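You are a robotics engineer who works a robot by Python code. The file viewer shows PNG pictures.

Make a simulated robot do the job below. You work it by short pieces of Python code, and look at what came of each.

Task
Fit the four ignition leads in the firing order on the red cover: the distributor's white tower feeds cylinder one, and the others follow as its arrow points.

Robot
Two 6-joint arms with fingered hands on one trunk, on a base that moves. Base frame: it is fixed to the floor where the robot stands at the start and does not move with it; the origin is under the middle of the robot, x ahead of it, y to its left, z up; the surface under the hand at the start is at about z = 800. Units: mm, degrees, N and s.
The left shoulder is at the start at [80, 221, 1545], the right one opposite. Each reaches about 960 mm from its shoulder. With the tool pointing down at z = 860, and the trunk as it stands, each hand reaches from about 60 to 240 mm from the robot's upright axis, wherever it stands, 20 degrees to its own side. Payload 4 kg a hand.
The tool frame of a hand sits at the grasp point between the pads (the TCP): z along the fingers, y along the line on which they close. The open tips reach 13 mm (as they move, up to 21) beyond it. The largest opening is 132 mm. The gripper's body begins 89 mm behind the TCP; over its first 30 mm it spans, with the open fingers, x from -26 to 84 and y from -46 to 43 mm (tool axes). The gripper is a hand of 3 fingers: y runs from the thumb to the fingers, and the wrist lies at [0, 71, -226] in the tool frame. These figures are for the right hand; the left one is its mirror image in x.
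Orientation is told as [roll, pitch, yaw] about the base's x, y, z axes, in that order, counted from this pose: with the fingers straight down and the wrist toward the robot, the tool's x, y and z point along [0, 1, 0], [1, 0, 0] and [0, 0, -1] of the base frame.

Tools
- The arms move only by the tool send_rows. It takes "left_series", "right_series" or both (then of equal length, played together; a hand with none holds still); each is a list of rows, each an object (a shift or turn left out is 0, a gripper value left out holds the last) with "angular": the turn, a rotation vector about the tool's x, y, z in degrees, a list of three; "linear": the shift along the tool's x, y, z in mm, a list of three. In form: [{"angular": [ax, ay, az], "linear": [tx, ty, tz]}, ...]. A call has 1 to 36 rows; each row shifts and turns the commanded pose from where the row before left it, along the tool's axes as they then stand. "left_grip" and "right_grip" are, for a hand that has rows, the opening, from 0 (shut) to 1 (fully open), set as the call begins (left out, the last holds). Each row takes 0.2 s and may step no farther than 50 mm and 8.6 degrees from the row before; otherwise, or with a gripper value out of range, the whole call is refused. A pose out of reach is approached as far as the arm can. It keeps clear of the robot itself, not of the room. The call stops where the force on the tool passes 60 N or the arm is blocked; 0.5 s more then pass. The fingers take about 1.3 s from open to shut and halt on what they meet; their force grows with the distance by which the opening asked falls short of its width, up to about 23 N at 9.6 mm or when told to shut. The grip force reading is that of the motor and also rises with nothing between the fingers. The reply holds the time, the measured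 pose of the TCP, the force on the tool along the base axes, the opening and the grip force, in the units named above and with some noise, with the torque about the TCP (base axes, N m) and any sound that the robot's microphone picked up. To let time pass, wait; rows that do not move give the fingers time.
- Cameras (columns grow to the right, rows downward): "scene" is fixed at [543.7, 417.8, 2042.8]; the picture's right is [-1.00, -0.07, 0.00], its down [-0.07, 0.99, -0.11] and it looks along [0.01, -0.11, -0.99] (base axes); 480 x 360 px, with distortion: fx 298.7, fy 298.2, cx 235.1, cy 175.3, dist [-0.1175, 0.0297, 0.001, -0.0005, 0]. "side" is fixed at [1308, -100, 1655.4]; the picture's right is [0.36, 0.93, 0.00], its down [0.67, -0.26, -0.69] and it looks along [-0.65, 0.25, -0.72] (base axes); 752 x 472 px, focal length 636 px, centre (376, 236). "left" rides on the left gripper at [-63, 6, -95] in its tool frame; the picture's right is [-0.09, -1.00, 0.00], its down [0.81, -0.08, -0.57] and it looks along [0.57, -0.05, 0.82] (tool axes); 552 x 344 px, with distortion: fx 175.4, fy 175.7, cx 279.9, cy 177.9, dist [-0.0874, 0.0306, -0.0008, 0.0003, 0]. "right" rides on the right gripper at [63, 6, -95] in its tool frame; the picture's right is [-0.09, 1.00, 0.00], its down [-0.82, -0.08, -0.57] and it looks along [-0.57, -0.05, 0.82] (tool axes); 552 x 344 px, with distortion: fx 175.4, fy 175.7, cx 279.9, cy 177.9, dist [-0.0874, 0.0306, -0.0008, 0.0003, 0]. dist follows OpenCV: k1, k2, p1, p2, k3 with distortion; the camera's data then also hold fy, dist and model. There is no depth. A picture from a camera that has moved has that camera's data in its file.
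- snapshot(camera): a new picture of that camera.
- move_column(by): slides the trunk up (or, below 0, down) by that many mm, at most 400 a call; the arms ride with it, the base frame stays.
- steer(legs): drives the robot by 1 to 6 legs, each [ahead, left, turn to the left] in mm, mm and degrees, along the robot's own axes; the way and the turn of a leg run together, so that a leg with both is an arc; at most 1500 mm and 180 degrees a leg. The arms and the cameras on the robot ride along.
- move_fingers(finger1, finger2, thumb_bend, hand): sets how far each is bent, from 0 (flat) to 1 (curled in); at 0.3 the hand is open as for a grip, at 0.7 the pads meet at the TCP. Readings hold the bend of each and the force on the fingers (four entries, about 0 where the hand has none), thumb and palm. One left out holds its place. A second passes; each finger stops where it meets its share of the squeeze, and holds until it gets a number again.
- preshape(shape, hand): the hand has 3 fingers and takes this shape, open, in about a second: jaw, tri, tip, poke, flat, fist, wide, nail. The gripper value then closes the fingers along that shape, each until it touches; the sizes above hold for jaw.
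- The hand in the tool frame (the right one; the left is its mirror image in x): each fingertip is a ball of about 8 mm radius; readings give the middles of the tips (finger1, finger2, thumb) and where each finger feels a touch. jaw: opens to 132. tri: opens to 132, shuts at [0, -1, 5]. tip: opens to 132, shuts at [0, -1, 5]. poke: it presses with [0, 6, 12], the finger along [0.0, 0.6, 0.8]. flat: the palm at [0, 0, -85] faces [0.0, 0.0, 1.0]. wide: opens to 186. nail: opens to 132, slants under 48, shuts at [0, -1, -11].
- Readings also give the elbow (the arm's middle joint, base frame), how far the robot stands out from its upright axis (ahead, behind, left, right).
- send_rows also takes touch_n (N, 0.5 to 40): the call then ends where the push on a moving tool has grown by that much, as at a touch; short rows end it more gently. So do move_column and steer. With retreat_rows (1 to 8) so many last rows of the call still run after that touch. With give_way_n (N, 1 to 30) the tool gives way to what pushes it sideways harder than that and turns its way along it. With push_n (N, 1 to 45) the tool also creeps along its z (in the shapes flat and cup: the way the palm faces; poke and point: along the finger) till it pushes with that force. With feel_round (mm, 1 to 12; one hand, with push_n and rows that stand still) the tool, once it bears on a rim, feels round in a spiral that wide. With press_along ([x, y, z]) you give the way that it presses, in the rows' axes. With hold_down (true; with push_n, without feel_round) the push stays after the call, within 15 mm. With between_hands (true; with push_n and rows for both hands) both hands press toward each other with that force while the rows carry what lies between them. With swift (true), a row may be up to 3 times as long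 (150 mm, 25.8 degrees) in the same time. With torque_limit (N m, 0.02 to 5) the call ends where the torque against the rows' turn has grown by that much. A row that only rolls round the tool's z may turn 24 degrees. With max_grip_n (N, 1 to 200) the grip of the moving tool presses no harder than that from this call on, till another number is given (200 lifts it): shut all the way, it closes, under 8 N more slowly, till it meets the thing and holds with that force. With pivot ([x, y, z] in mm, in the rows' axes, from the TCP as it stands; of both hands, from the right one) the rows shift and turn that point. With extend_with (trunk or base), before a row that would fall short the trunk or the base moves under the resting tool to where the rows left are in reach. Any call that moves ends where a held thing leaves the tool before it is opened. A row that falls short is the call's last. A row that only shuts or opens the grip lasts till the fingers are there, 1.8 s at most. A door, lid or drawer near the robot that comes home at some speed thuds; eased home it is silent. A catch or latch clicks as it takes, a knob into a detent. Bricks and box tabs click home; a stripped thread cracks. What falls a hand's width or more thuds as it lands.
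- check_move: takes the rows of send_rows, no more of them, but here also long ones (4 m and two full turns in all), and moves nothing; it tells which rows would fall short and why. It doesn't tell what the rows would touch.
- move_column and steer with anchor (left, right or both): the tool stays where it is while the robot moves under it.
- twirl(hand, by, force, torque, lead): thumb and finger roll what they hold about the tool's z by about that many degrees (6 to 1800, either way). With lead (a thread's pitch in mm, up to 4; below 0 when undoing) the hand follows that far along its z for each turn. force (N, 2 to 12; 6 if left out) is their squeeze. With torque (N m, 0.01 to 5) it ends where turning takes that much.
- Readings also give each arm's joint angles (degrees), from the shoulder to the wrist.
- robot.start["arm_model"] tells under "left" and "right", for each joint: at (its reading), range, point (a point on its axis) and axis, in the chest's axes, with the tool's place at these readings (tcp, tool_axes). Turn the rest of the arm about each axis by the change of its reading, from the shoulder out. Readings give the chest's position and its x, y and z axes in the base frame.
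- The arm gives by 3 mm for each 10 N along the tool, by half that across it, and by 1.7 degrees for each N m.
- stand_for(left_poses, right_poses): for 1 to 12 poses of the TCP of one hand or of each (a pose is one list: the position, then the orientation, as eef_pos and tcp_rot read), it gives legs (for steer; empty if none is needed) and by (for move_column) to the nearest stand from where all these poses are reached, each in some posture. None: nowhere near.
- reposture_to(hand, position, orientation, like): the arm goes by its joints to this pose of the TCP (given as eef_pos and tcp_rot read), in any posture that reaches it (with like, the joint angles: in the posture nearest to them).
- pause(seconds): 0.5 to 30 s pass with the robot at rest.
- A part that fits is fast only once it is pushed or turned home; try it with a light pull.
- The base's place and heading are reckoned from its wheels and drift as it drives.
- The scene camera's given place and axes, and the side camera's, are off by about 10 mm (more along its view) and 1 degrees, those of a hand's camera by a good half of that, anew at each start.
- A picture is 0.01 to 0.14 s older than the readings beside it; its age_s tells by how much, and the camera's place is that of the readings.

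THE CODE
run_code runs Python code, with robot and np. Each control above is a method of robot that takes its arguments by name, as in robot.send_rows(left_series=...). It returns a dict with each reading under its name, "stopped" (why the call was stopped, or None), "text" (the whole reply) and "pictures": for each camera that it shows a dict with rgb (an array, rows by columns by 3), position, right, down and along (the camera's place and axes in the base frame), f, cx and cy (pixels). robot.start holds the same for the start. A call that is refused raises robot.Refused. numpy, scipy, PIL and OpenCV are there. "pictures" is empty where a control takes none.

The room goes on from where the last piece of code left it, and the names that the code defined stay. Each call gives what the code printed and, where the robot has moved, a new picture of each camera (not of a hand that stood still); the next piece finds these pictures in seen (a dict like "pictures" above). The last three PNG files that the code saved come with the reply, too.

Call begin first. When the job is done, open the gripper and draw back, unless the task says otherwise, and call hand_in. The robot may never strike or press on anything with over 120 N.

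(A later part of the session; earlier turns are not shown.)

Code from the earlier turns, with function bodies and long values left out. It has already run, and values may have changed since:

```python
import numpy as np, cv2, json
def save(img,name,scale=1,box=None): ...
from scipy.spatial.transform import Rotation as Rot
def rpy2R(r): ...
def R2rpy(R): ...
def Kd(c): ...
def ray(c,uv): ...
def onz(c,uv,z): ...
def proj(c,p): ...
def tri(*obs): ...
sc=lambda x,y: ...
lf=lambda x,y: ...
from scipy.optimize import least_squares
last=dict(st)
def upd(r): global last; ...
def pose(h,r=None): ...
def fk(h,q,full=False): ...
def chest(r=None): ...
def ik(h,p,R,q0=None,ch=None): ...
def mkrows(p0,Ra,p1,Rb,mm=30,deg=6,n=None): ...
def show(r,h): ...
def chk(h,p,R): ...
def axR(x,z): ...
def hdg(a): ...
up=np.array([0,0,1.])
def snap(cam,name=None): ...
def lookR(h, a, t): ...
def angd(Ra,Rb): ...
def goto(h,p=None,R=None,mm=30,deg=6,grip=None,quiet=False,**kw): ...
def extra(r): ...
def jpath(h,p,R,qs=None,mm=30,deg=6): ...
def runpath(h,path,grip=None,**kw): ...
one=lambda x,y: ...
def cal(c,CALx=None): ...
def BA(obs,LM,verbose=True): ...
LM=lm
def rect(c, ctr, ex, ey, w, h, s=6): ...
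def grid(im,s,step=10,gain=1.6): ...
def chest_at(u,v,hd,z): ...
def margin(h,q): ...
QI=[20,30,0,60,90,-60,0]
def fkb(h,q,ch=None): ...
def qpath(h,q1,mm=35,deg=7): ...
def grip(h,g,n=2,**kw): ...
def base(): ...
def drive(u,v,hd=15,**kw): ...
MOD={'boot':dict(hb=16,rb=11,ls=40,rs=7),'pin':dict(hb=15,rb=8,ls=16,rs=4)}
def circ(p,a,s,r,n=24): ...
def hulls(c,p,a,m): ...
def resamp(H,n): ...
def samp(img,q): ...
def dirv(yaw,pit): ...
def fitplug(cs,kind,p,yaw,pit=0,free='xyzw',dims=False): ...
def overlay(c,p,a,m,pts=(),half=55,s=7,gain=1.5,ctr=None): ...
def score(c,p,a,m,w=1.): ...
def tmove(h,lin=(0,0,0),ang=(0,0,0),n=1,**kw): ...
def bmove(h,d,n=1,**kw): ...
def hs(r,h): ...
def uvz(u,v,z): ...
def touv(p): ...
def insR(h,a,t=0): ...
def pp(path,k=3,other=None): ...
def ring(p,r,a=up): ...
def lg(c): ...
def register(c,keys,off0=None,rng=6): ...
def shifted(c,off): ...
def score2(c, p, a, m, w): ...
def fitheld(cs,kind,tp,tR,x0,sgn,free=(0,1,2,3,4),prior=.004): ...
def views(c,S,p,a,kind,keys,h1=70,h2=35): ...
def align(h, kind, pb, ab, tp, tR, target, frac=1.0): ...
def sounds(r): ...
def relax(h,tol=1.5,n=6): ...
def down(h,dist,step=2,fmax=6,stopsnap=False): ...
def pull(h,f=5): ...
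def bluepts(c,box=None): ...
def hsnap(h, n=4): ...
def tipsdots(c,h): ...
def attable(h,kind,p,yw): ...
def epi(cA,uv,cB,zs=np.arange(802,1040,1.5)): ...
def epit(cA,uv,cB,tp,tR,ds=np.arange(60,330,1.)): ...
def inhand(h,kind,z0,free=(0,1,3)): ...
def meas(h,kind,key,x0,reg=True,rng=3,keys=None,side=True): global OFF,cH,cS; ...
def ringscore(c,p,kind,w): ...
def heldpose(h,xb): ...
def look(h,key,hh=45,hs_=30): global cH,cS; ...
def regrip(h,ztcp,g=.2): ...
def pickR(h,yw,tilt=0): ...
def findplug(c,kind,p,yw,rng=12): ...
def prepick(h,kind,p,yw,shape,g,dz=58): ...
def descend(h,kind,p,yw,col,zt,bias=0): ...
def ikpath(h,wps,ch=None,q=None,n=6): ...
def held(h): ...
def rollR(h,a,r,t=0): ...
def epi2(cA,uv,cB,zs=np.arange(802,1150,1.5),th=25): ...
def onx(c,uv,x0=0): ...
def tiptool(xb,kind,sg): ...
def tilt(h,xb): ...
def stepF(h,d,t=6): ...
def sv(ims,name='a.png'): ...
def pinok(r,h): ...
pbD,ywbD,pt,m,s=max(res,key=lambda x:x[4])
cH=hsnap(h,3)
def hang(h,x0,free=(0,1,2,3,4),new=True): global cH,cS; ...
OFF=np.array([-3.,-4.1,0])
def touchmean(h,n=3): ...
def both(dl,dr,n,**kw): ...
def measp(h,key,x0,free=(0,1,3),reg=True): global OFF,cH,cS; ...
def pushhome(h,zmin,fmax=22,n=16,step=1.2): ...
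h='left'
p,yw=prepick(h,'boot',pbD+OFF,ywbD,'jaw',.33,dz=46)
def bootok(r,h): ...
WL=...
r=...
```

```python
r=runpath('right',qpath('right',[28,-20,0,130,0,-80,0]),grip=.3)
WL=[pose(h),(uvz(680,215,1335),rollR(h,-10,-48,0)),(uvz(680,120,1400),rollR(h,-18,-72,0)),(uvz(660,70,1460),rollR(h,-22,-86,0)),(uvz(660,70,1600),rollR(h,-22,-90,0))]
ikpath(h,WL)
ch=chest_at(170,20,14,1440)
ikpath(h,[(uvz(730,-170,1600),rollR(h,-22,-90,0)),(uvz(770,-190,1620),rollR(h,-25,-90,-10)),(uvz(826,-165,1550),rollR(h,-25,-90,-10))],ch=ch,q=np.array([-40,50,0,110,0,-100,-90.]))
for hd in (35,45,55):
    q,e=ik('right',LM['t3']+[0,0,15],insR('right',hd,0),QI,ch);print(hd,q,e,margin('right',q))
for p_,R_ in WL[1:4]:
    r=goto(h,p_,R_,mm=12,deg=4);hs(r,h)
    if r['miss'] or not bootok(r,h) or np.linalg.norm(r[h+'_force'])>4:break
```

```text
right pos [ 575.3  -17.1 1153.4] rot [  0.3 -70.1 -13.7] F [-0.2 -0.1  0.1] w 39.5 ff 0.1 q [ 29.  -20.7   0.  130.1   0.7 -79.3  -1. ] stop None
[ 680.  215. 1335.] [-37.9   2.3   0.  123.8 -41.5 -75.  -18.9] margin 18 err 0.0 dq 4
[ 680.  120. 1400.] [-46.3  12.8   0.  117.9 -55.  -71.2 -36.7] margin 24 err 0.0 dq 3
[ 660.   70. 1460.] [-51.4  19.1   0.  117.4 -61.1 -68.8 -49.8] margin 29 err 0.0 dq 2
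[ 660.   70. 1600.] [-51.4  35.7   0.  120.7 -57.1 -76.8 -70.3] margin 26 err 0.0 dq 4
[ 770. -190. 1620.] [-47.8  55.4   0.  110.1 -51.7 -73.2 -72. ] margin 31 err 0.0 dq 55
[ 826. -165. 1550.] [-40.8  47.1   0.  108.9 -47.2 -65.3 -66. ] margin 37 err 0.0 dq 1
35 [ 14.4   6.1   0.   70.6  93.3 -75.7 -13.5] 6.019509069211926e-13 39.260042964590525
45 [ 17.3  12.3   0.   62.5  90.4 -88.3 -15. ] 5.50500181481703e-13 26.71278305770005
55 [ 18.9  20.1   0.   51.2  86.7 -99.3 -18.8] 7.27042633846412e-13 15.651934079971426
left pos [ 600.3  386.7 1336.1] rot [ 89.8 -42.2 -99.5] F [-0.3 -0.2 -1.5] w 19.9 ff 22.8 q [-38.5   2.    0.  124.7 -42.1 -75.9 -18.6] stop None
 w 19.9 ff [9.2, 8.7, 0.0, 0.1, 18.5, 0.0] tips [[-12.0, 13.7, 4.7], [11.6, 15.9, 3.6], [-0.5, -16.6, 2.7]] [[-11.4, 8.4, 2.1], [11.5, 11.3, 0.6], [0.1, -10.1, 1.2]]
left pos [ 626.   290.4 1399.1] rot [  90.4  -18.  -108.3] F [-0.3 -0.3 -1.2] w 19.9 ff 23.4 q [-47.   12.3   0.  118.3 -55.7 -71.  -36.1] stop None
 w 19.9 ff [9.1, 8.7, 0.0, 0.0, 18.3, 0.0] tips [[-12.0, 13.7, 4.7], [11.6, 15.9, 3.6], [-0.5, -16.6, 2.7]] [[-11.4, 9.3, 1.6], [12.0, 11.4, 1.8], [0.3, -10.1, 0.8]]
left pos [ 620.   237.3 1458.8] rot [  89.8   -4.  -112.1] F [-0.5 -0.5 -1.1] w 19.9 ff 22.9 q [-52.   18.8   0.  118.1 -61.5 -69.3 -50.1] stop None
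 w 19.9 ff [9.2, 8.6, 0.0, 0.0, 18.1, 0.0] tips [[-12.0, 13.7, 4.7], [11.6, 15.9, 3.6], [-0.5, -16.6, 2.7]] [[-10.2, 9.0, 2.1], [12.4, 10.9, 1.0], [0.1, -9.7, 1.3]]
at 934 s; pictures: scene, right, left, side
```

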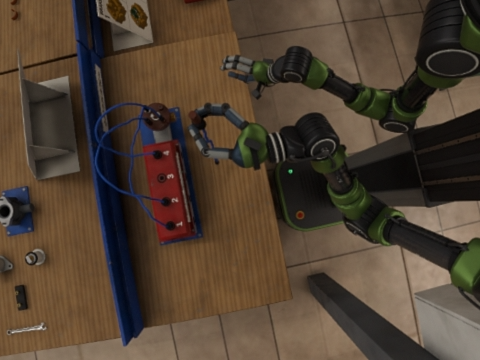

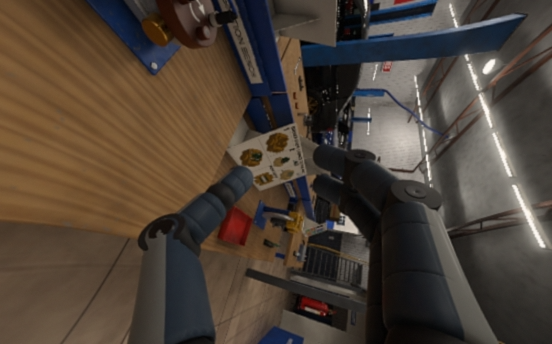

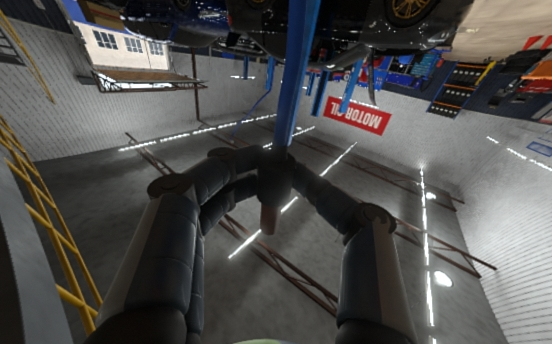

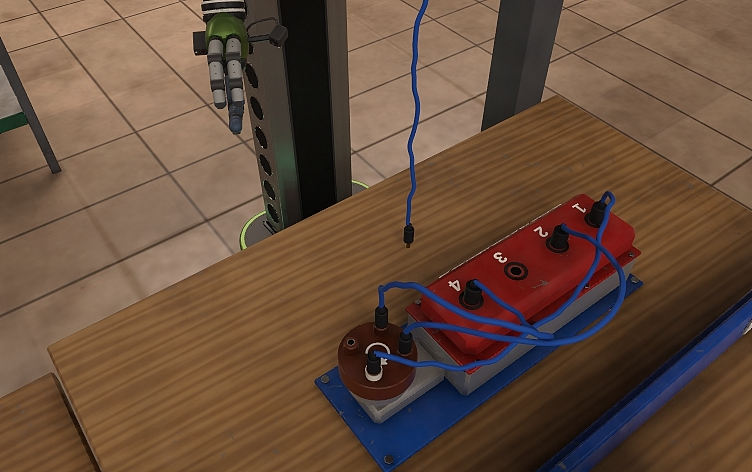

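```python
r=goto(h,uvz(660,70,1615),rollR(h,-22,-90,-4),mm=14,deg=4);hs(r,h);assert bootok(r,h)
r=drive(170,20,hd=base()[2]);hs(r,h);print(touv(pose(h)[0]))
r=goto(h,uvz(765,-175,1618),rollR(h,-24,-90,-4),mm=8,deg=3);assert bootok(r,h)
r=upd(robot.move_column(by=float(1440-chest()[0][2]),anchor='left'));show(r,'left');hs(r,'left');print(chest()[0],touv(pose('right')[0]))
upd(robot.pause(seconds=1))
```

```text
left pos [ 616.5  238.3 1616.4] rot [  94.     0.1 -112.1] F [-0.1  0.8 -2.3] w 19.9 ff 22.9 q [-52.2  35.5   0.  121.6 -58.9 -74.3 -67.8] stop None
 w 19.9 ff [8.9, 8.8, 0.1, 0.1, 17.9, 0.1] tips [[-12.0, 13.7, 4.7], [11.6, 15.9, 3.6], [-0.5, -16.6, 2.7]] [[-11.1, 9.0, 2.2], [11.6, 11.0, 1.5], [0.1, -10.5, 0.7]]
base [157.7  66.5  14.6] uv 170 23 None ['left_touch: [[-11.1, 9.5, 1.6], [11.4, 10.3, 1.6], [0.4, -10.8, 1.7]]']
 w 19.9 ff [9.1, 8.7, 0.1, 0.0, 18.1, 0.0] tips [[-12.0, 13.7, 4.7], [11.6, 15.9, 3.6], [-0.5, -16.6, 2.7]] [[-11.1, 9.5, 1.6], [11.4, 10.3, 1.6], [0.4, -10.8, 1.7]]
[ 727.9 -167.9 1616.3]
left pos [ 785.2   26.  1617.8] rot [  93.9   -0.2 -114.2] F [ 0.3  0.2 -1.1] w 19.9 ff 22.7 q [-48.   37.9   0.  116.5 -53.5 -70.9 -67. ] stop None
left pos [ 785.1   25.7 1617.7] rot [  93.9   -0.2 -114.2] F [ 0.6 -0.3 -0.3] w 19.9 ff 22.8 q [-48.   58.3   0.  110.6 -50.5 -79.8 -78.7] stop None
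 w 19.9 ff [9.2, 9.1, 0.0, 0.0, 19.0, 0.1] tips [[-12.0, 13.7, 4.7], [11.6, 15.9, 3.6], [0.7, -14.6, 2.6]] [[-10.6, 9.6, 2.4], [12.6, 10.4, 1.2], [-0.4, -9.8, 1.5]]
[ 159.6   65.5 1441. ] [ 619.6 -405.5 1009.9]
at 950 s; pictures: scene, right, left, side
```

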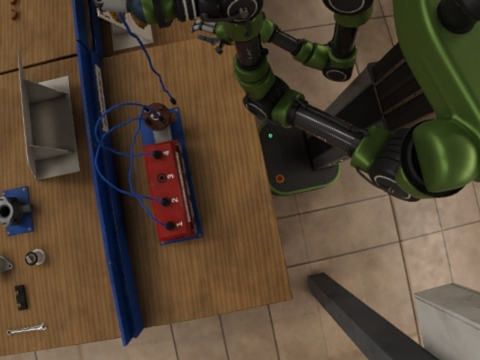

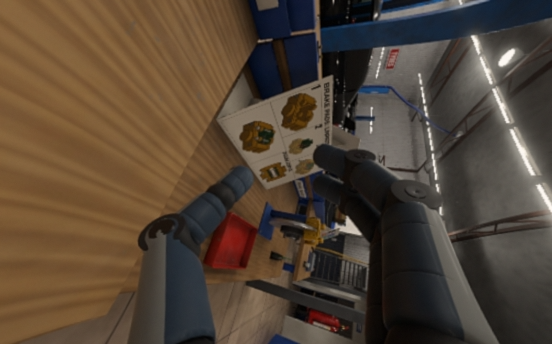

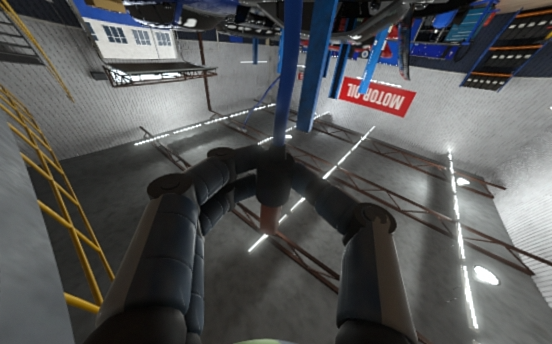

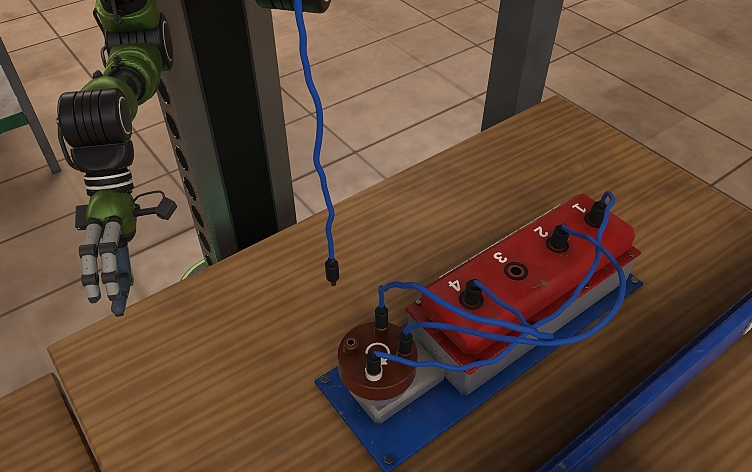

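```python
cS=cal(snap('side'))
for z in (1005,1018,1030):print(touv(onz(cS,(332,271),z)))
pg=onz(cS,(332,271),1018)+[0,-3,0]
h='right';Rg=insR(h,40,0)
path,q,e=jpath(h,pg-Rg[:,2]*68,Rg,qs=[15,-10,0,100,90,-70,0],mm=25,deg=6);print(q,e,margin(h,q));pp(path,2,pg)
assert e<1 and min(np.linalg.norm((a-pg)[:2]) for a,_ in path)>55 and min(a[2] for a,_ in path)>960
r=runpath(h,path,grip=.3);assert not r['miss']
cH=hsnap(h,3);cS=cal(snap('side'));tp,tR=cH['tcp']
for ks in (['t3'],['c4']):print(ks,register(cH,ks,off0=[0,-3,0],rng=9))
OFF=np.array([0,-3.,0])
xb=hang(h,[0,0,68,0,0],new=False)
```

```text
[ 756.6 -143.  1005. ]
[ 766.3 -148.7 1018. ]
[ 775.2 -154.1 1030. ]
[ 25.7  -9.3   0.   97.8  89.8 -91.2  -1.5] 2.463008947707477e-13 23.83943399562841
  uvz [ 619.6 -405.5 1009.8] x [23.2 97.3  0.2] z [ 91.4 -21.7 -34.2] 293
  uvz [ 639.2 -370.4  984.7] x [16.8 96.9 18.1] z [ 91.6  -8.5 -39.1] 255
  uvz [ 655.6 -334.1  967.3] x [11.2 92.7 35.7] z [ 90.9   5.  -41.5] 219
  uvz [ 669.1 -298.2  957.9] x [ 6.6 84.9 52.4] z [ 89.3  18.4 -41.1] 185
  uvz [ 679.9 -264.5  956.2] x [ 3.3 73.7 67.5] z [ 87.1  31.1 -38.2] 155
  uvz [ 688.3 -234.7  961.7] x [ 1.1 59.7 80.2] z [ 84.5  42.4 -32.6] 127
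  uvz [ 694.7 -210.2  973.5] x [-0.1 43.4 90.1] z [ 81.9  51.8 -24.8] 102
  uvz [ 699.5 -192.4  990.3] x [-0.4 25.4 96.7] z [ 79.4  58.9 -15.1] 82
  uvz [ 703.  -182.  1010.7] x [-0.2  6.4 99.8] z [77.2 63.4 -3.9] 70
  uvz [ 703.9 -180.4 1018. ] x [  0.   0. 100.] z [76.6 64.3  0. ] 68
Traceback (most recent call last):
  File "code152", line 7, in <module>
    assert e<1 and min(np.linalg.norm((a-pg)[:2]) for a,_ in path)>55 and min(a[2] for a,_ in path)>960
           ^^^^^^^^^^^^^^^^^^^^^^^^^^^^^^^^^^^^^^^^^^^^^^^^^^^^^^^^^^^^^^^^^^^^^^^^^^^^^^^^^^^^^^^^^^^^
AssertionError
at 954 s; pictures: none, as the robot has not moved
```

```python
r=runpath(h,path,grip=.3);assert not r['miss']
cH=hsnap(h,3);cS=cal(snap('side'));tp,tR=cH['tcp']
for ks in (['t3'],['c3']):print(ks,register(cH,ks,off0=[0,-3,0],rng=9))
OFF=np.array([0,-3.,0])
xb=hang(h,[0,0,68,0,0],new=False)
```

```text
right pos [ 727.5    8.8 1018.8] rot [ 89.9   0.  -49.9] F [-0.6  0.  -0.3] w 39.8 ff 0.0 q [ 25.9  -9.9   0.   98.7  89.9 -91.5  -1.3] stop None
['t3'] (array([1.7, 0.4, 0. ]), np.float64(0.0031969547271728516))
['c3'] (array([ -3.6, -21.5,   0. ]), np.float64(0.027367200702428818))
hand only [-1.   3.1 67.3  0.   0. ] both [ 8.2 -6.  65.5 11.6  6.5] axis [ 21.4  -8.2 -97.3]
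at 962 s; pictures: scene, right, side, a.png
```

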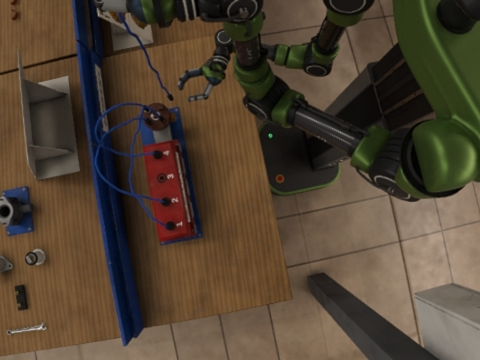

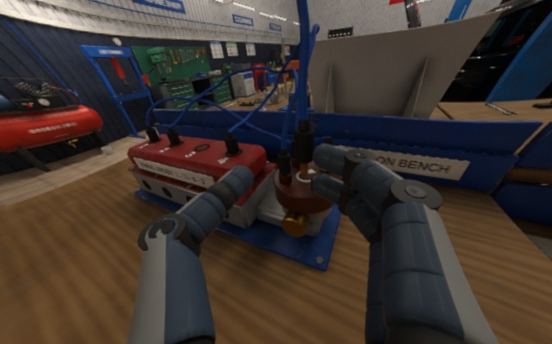

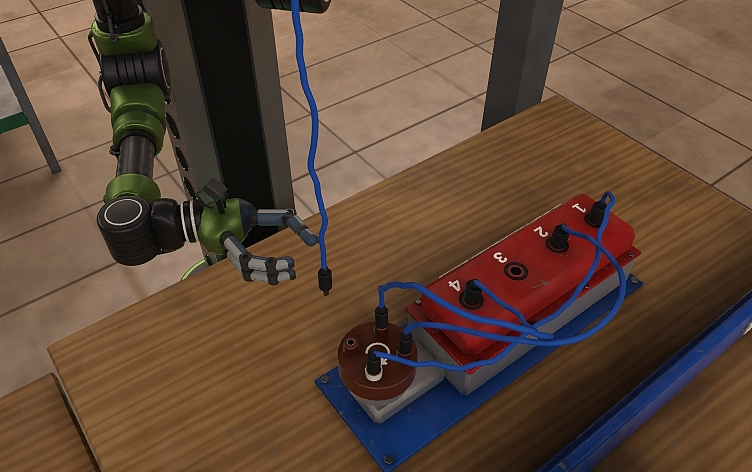

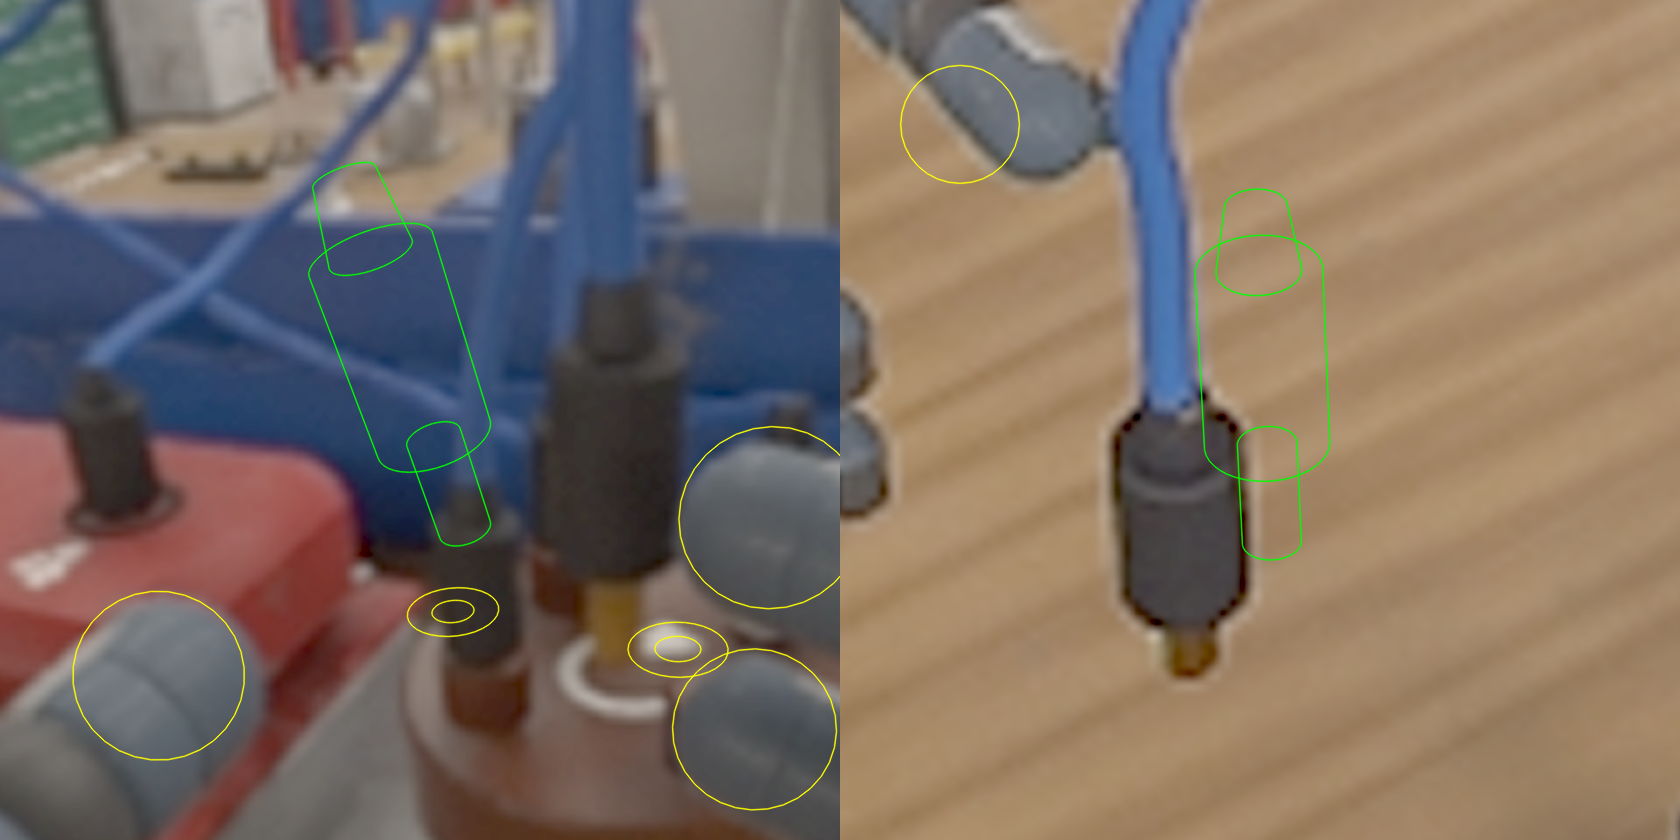

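```python
hs(last,'left');print(touv(pose('left')[0]),last['left_tcp_rot'])
def drawall(c,off,box,s=5,gain=1.9):
    x0,y0,x1,y1=box;M=np.array([[s,0,(-x0+.5)*s-.5],[0,s,(-y0+.5)*s-.5]])
    im=cv2.warpAffine(c['rgb'],M,((x1-x0)*s,(y1-y0)*s),flags=cv2.INTER_CUBIC);im=np.clip((im/255.)**(1/gain)*255,0,255).astype('u1').copy()
    T=lambda q:np.round((np.atleast_2d(q)@M[:,:2].T+M[:,2])*16).astype('i4')
    for k in LMK:
        if k in DONE:
            m=MOD['pin' if k[0]=='t' else 'boot']
            for H in hulls(c,LM[k]+off+[0,0,m['hb']+.5],-up,m)[:1]:cv2.polylines(im,[T(H)],True,(0,255,0),1,cv2.LINE_AA,4)
        for r_ in ((17,) if k[0]=='c' else (10,)):cv2.polylines(im,[T(proj(c,ring(LM[k]+off,r_)))],True,(255,255,0),1,cv2.LINE_AA,4)
    return im
LMK=['t1','t2','t3','t4','c1','c2','c3','c4'];DONE=['t1','t2','t4','c1','c2','c4']
best=[]
for dx in np.arange(-30,10,2.):
    for dy in np.arange(-35,10,2.):
        o=np.array([dx,dy,0]);sc=sum(score2(cH,LM[k]+o+[0,0,15.5 if k[0]=='c' else 14.2],-up,MOD['boot' if k[0]=='c' else 'pin'],1.5) for k in ('t4','c4','c2','c1'))
        best.append((sc,dx,dy))
best.sort(reverse=True);print(best[:4])
o=np.array([best[0][1],best[0][2],0])
sv([drawall(cH,o,(130,100,350,230),7)])
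```

```text
w 19.9 ff [8.9, 9.1, 0.1, 0.0, 18.8, 0.0] tips [[-12.0, 13.7, 4.7], [11.6, 15.9, 3.6], [0.7, -14.6, 2.6]] [[-11.4, 8.8, 2.2], [11.6, 10.9, 0.9], [0.2, -10.6, 1.1]]
[ 765.  -178.3 1617.4] [93.9, -0.2, -114.2]
[(np.float64(2.888708431757066), np.float64(0.0), np.float64(-11.0)), (np.float64(2.8584882691019944), np.float64(2.0), np.float64(-7.0)), (np.float64(2.853448790177317), np.float64(0.0), np.float64(-13.0)), (np.float64(2.850029723181053), np.float64(2.0), np.float64(-9.0))]
at 962 s; pictures: a.png
```

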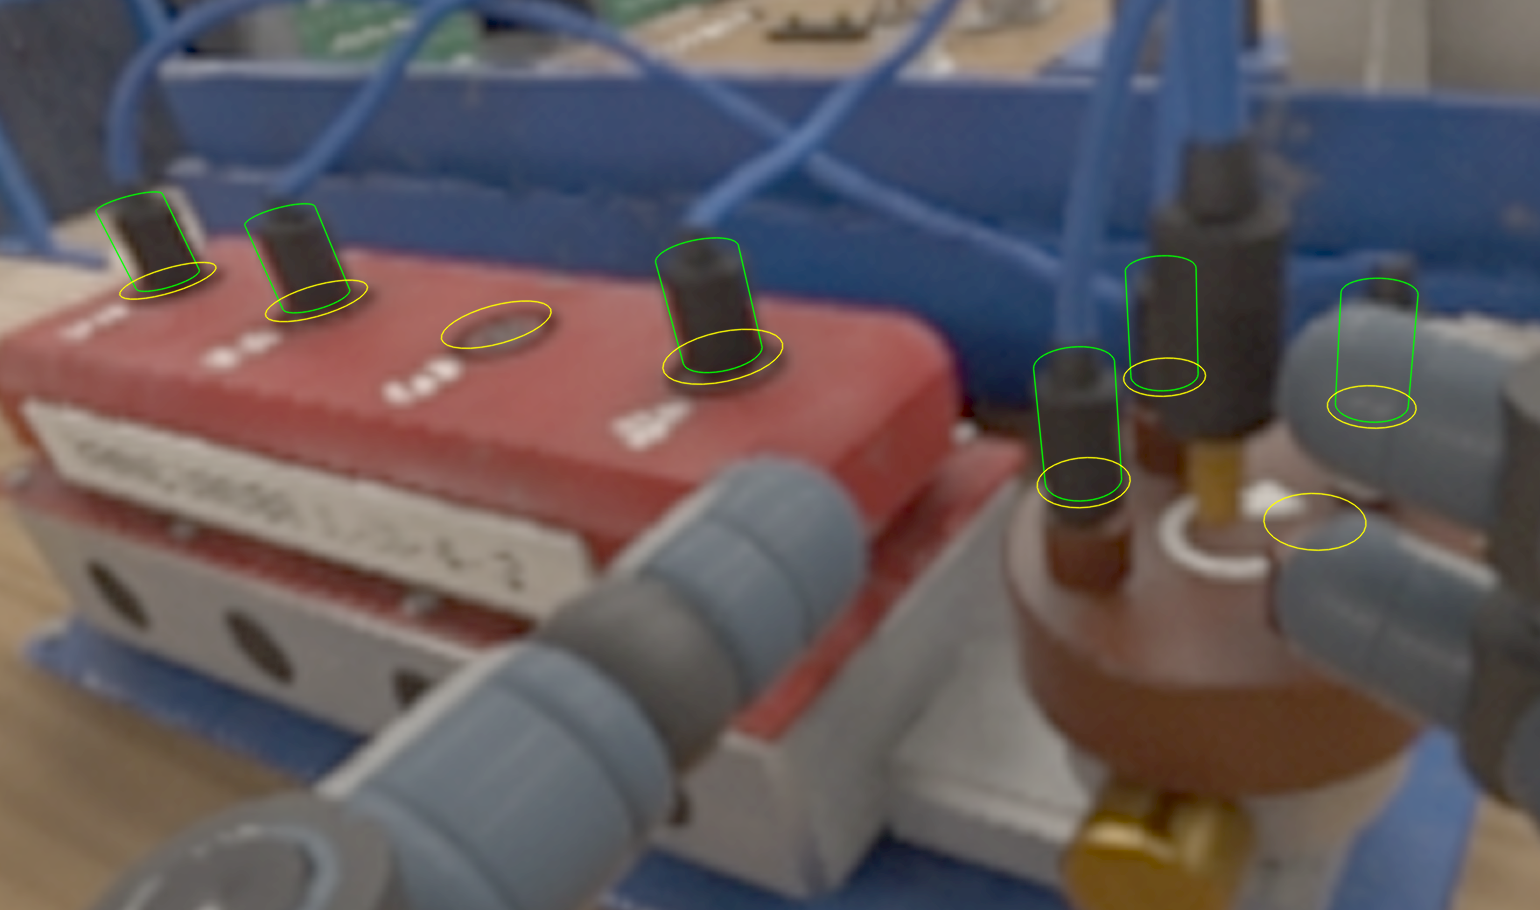

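```python
pts={'t4':(1088,513),'c4':(725,362),'c3':(503,331),'c2':(320,307),'c1':(172,287)}
pts={k:np.array([130,100])+(np.array(v)+.5)/7-.5 for k,v in pts.items()}
def res(x):
    Rz=Rot.from_euler('z',x[2],degrees=True).as_matrix()
    return np.r_[np.concatenate([proj(cH,LM['t3']+Rz@(LM[k]-LM['t3'])+[x[0],x[1],0])-v for k,v in pts.items()]),x[2]*.3]
s_=least_squares(res,[0,-11,0]);print(s_.x,s_.fun)
OFF=np.array([s_.x[0],s_.x[1],0])
cH=hsnap(h,2);cS=cal(snap('side'));tp,tR=cH['tcp']
Ss=shifted(cS,OFF)
zs=np.arange(990,1040,1.);e_=[np.linalg.norm(proj(cH,onz(Ss,(325,280),z))-[304,135]) for z in zs];pg=onz(Ss,(325,280),zs[np.argmin(e_)]);print(min(e_),touv(pg))
xb=hang(h,np.r_[tR.T@(pg-tp),0,0],new=False)
```

```text
[ -8.7 -19.1  -1.1] [ 0.2 -0.5  0.1  1.  -0.7  0.2  0.  -0.2  0.3 -0.6 -0.3]
6.228064095301736 [ 761.7 -181.5 1020. ]
hand only [ 3.  27.2 51.6  0.   0. ] both [ 4.  24.2 50.5  1.6  0.2] axis [   2.    -2.1 -100. ]
at 962 s; pictures: a.png
```

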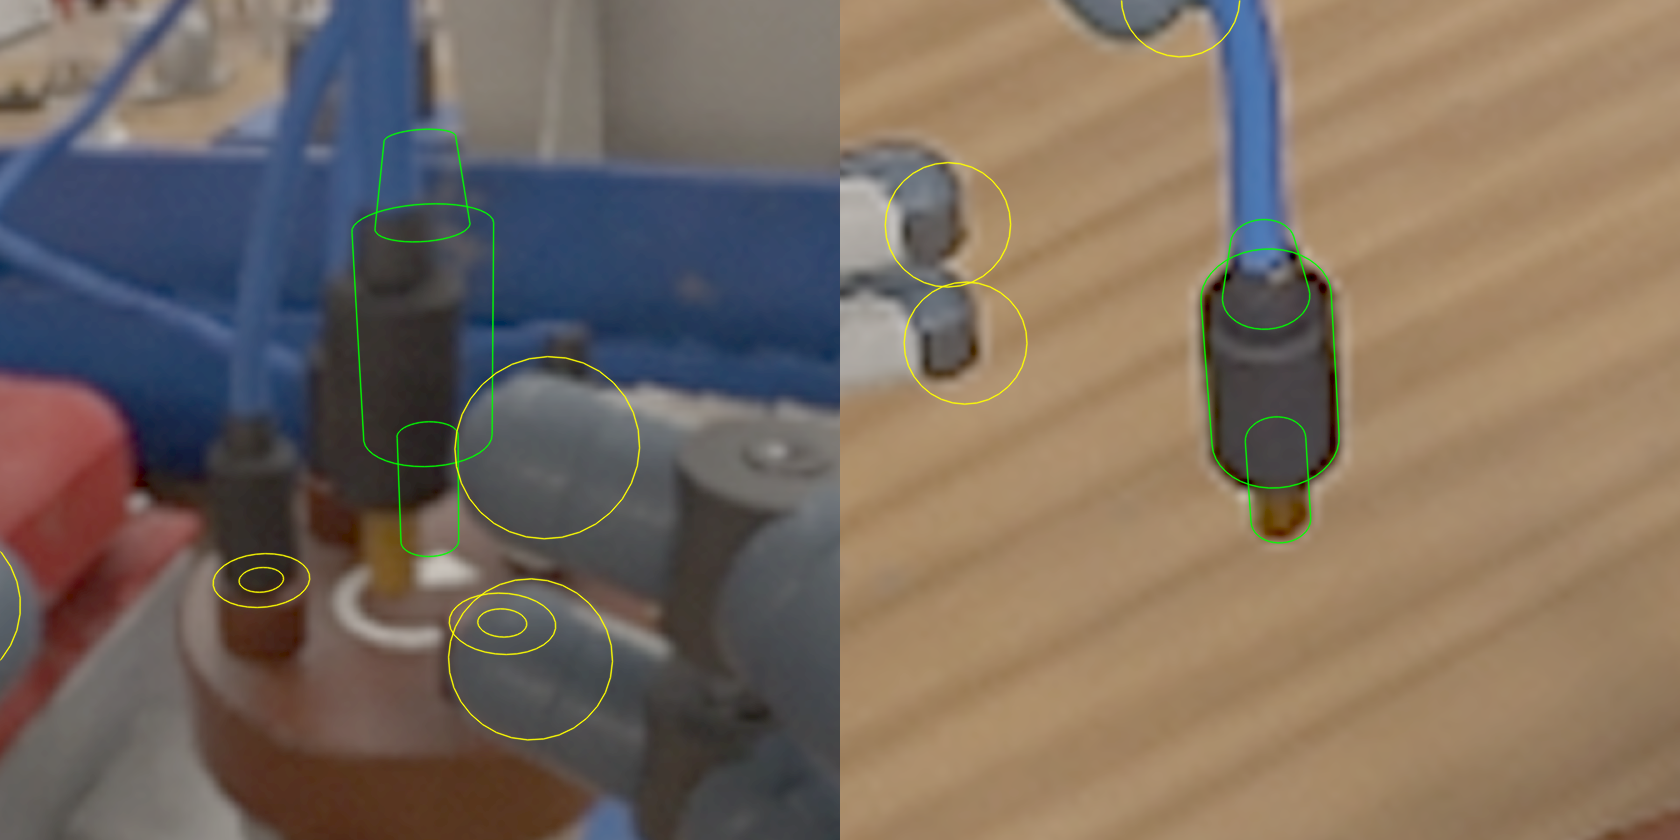

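```python
OFF=np.array([-4,-14.,0])
xb=hang(h,[-3,19,54,0,0],new=False)
r=tmove(h,[xb[0],xb[1],0],n=2)
r=tmove(h,[0,0,xb[2]-16],n=4,touch_n=3);show(r,h)
xb=hang(h,[0,0,16,0,0])
```

```text
hand only [-4.1 19.8 53.   0.   0. ] both [-3.4 19.9 54.3 -0.5 -0.6] axis [  -1.3   -0.2 -100. ]
right pos [ 768.6   18.5 1016.2] rot [ 90.    0.1 -49.8] F [ 0.1  0.5 -0.1] w 39.8 ff 0.1 q [ 23.1  -3.8   0.   92.3  90.  -88.7  -1.6] stop None
hand only [-2.8  1.5 18.1  0.   0. ] both [-1.1  1.  16.1 -2.3 -1.6] axis [ -4.7   1.4 -99.9]
at 965 s; pictures: scene, right, side, a.png
```

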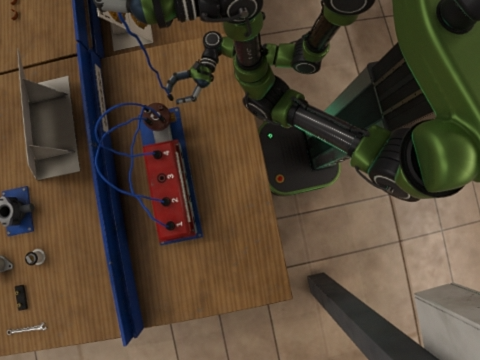

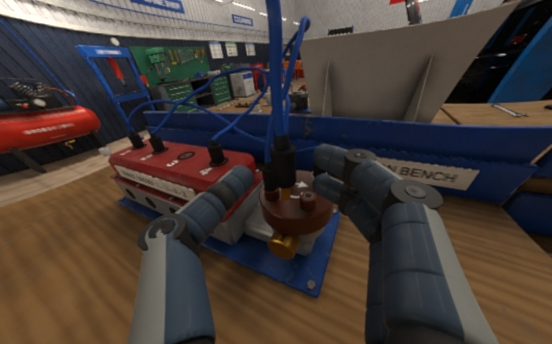

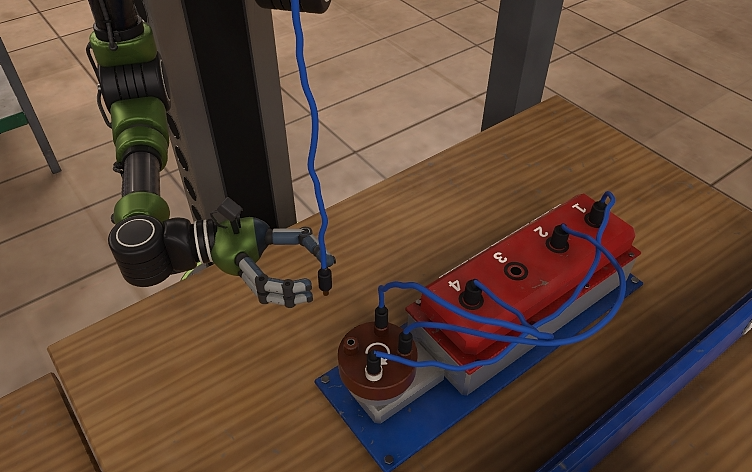

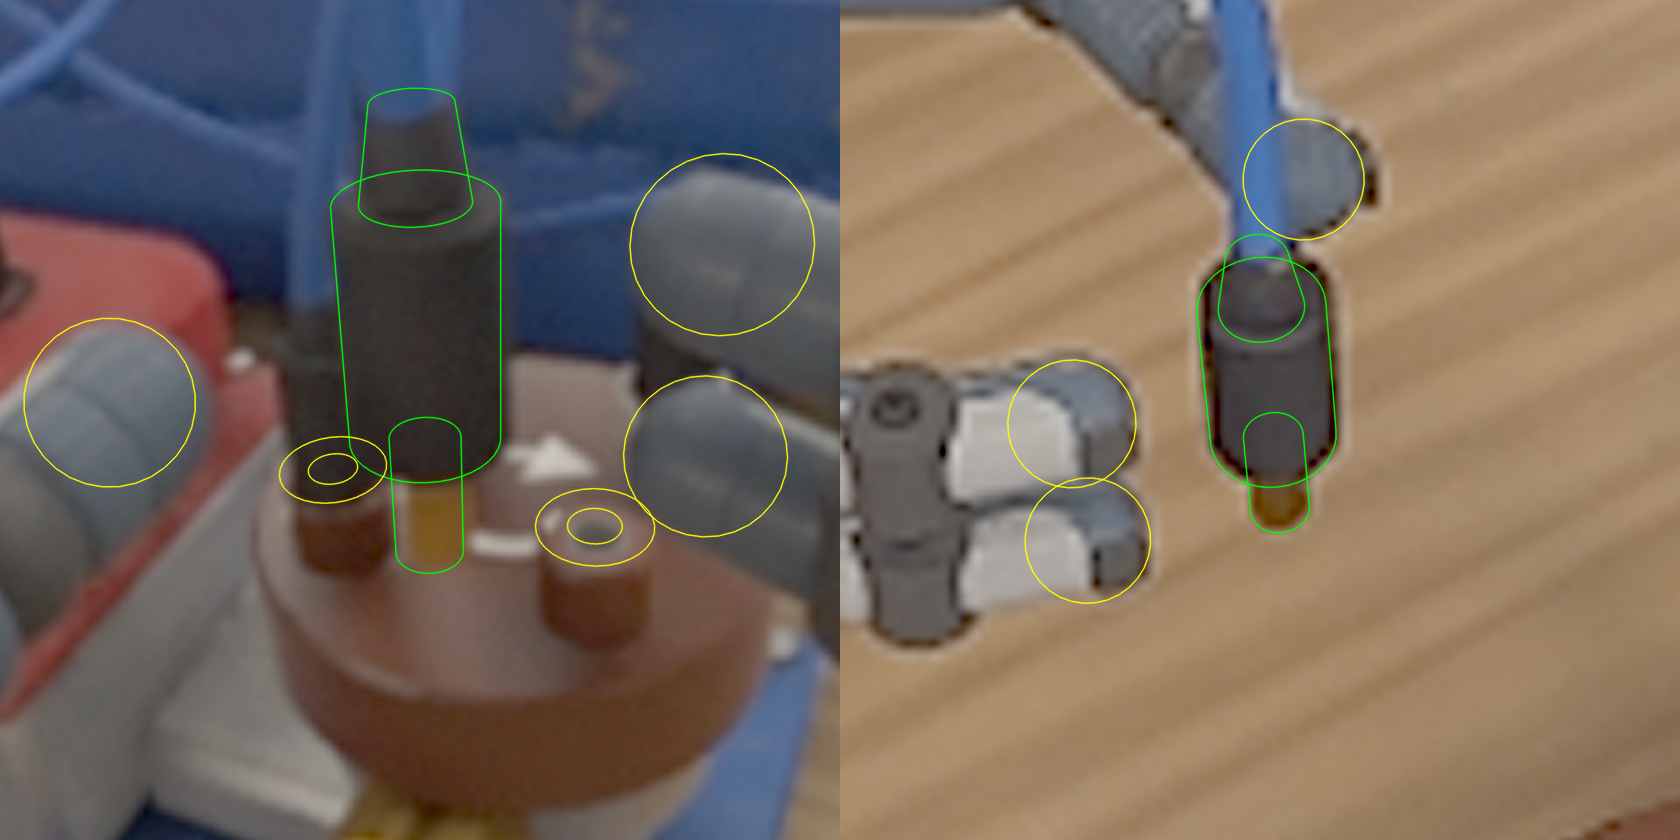

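```python
OFF=np.array([-4.5,-15.,0])
r=tmove(h,[-1.2,1.2,10.8],n=3,touch_n=3);show(r,h)
r=grip(h,.21,2)
xb=hang(h,[0,0,4.7,0,0])
if abs(xb[2]-4.7)>1 or abs(xb[0])>1.2:r=tmove(h,[xb[0]*.8,xb[1]*.8,(xb[2]-4.7)*.7])
r=grip(h,0,6,max_grip_n=5);show(r,h)
touchmean(h)
xb=hang(h,[0,0,4.7,0,0])
```

```text
right pos [ 777.4   23.7 1013.7] rot [ 89.9   0.  -49.9] F [-0.6 -0.2  0.1] w 39.8 ff 0.0 q [ 22.1  -2.6   0.   90.9  90.  -87.6  -1.8] stop None
hand only [ 0.1 -0.6  5.6  0.   0. ] both [ 1.1 -0.5  5.4 -1.  -1.3] axis [  -3.    -0.1 -100. ]
right pos [ 777.6   23.9 1013.7] rot [ 89.9   0.  -49.9] F [0.4 0.1 0. ] w 14.3 ff 4.8 q [ 22.   -2.5   0.   90.8  90.  -87.6  -1.8] stop None
touch [[10.8, 9.0, 5.1], [-11.8, 9.6, 5.1], [0.5, -7.4, 4.1]] tips [[11.7, 14.9, 5.5], [-12.4, 16.1, 4.9], [0.5, -14.4, 3.1]] ff [2.7, 1.8, 0.1, 0.0, 4.5, 0.0] left [[-11.8, 8.4, 1.7], [12.6, 11.1, 1.0], [-0.1, -9.7, 0.9]]
hand only [2.4 0.4 4.1 0.  0. ] both [1.6 0.3 5.6 3.3 1.4] axis [  5.5  -2.8 -99.8]
at 971 s; pictures: scene, right, side, a.png
```

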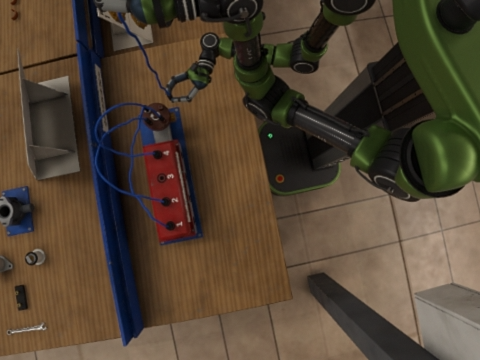

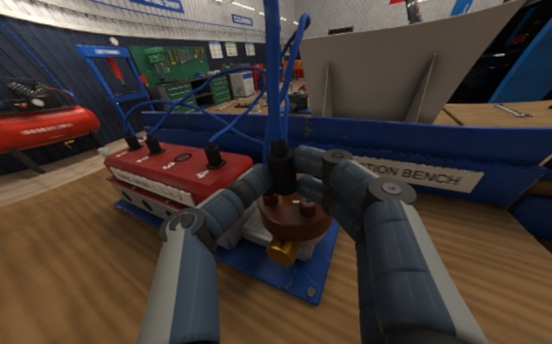

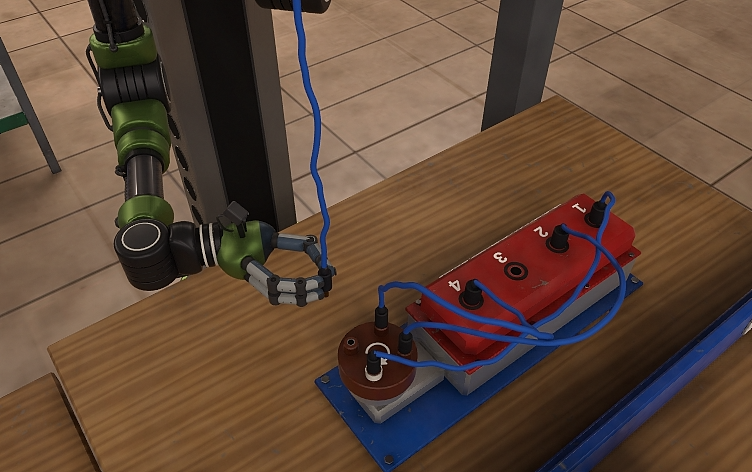

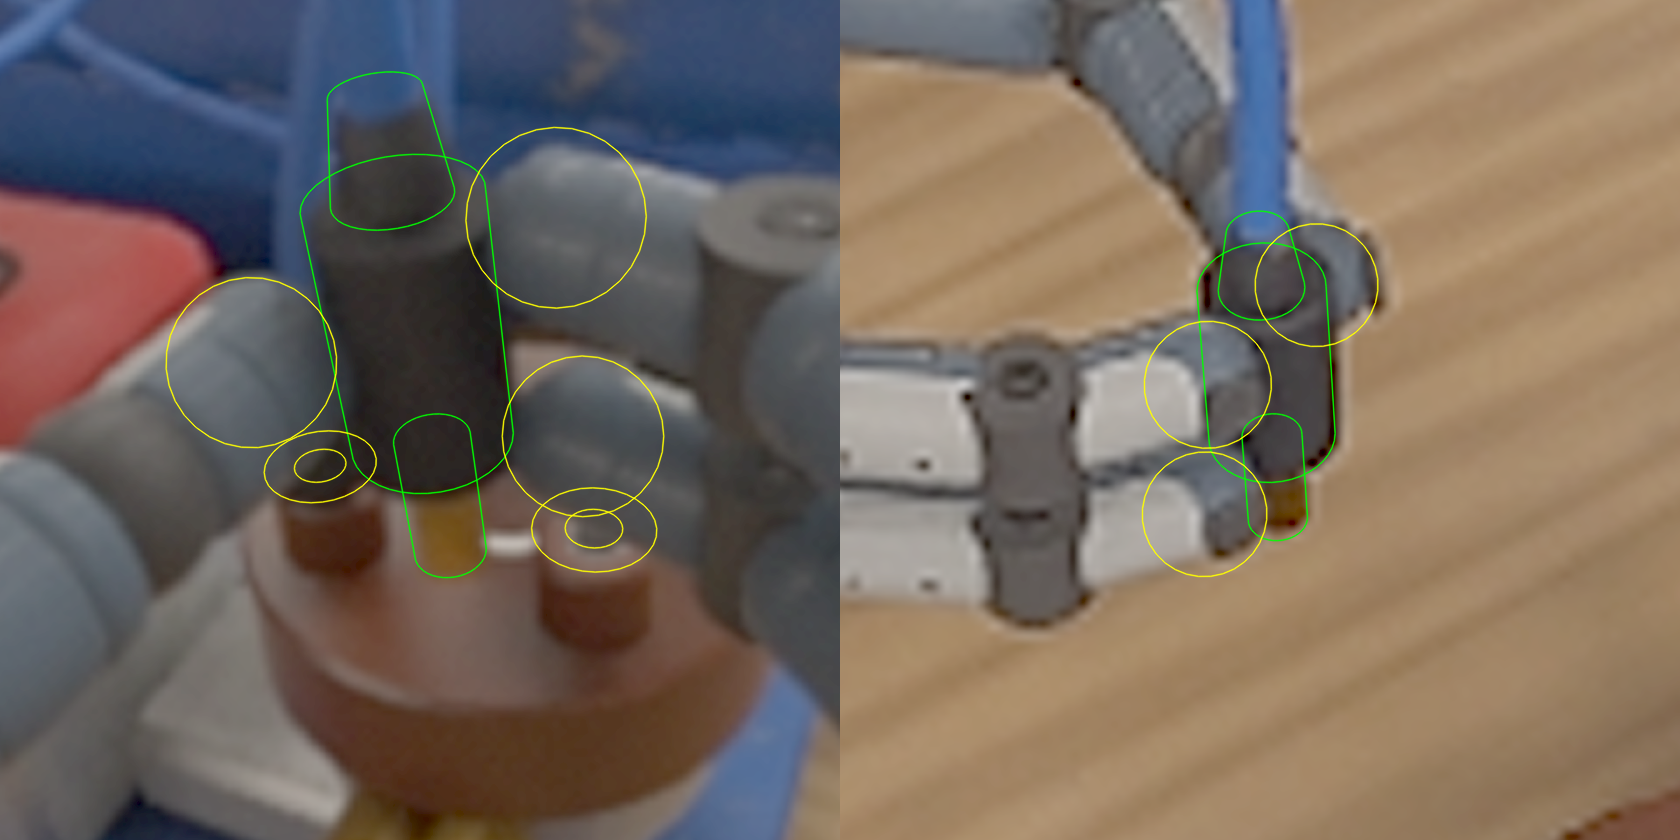

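```python
r=grip(h,0,2,max_grip_n=8)
OFF=np.array([-6,-16.,0])
xP=np.array([0,.5,5,2,0]);tp,tR=cH['tcp']
d=LM['t3']+OFF+[0,0,10+29.7]-(tp+tR@xP[:3]);print(d)
r=bmove('left',[0,0,-6],n=1)
r=both(d+[0,0,-4],d,8);show(r,h);hs(r,h);hs(r,'left')
pb,ab,xb,tp,tR=measp(h,'t3',xP)
```

```text
[ 52.5  13.2 -31.6]
right pos [829.2  37.5 982.3] rot [ 90.1   0.1 -49.8] F [-0.1 -0.1 -0.2] w 13.9 ff 7.6 q [ 19.3   6.5   0.   75.3  90.7 -85.   -8.4] stop None
 w 13.9 ff [4.1, 2.9, 0.1, 0.1, 7.1, 0.1] tips [[11.7, 13.8, 5.8], [-12.2, 14.6, 4.8], [0.1, -15.1, 3.7]] [[10.8, 8.8, 5.6], [-12.0, 9.6, 3.9], [-0.2, -8.1, 3.2]]
 w 19.4 ff [8.7, 8.8, 0.0, 0.0, 18.1, 0.0] tips [[-12.0, 13.7, 4.7], [11.6, 15.9, 3.6], [0.5, -16.3, 3.3]] [[-11.3, 9.1, 2.5], [12.0, 11.7, 0.5], [0.3, -10.2, 1.4]]
OFF [ -5.4 -16.    0. ] inhand [1.3 0.5 5.  3.9 0. ] axis [  4.5  -5.1 -99.8] tip-socket [ 0.2 -0.9 12.3]
at 975 s; pictures: scene, right, left, side, a.png
```

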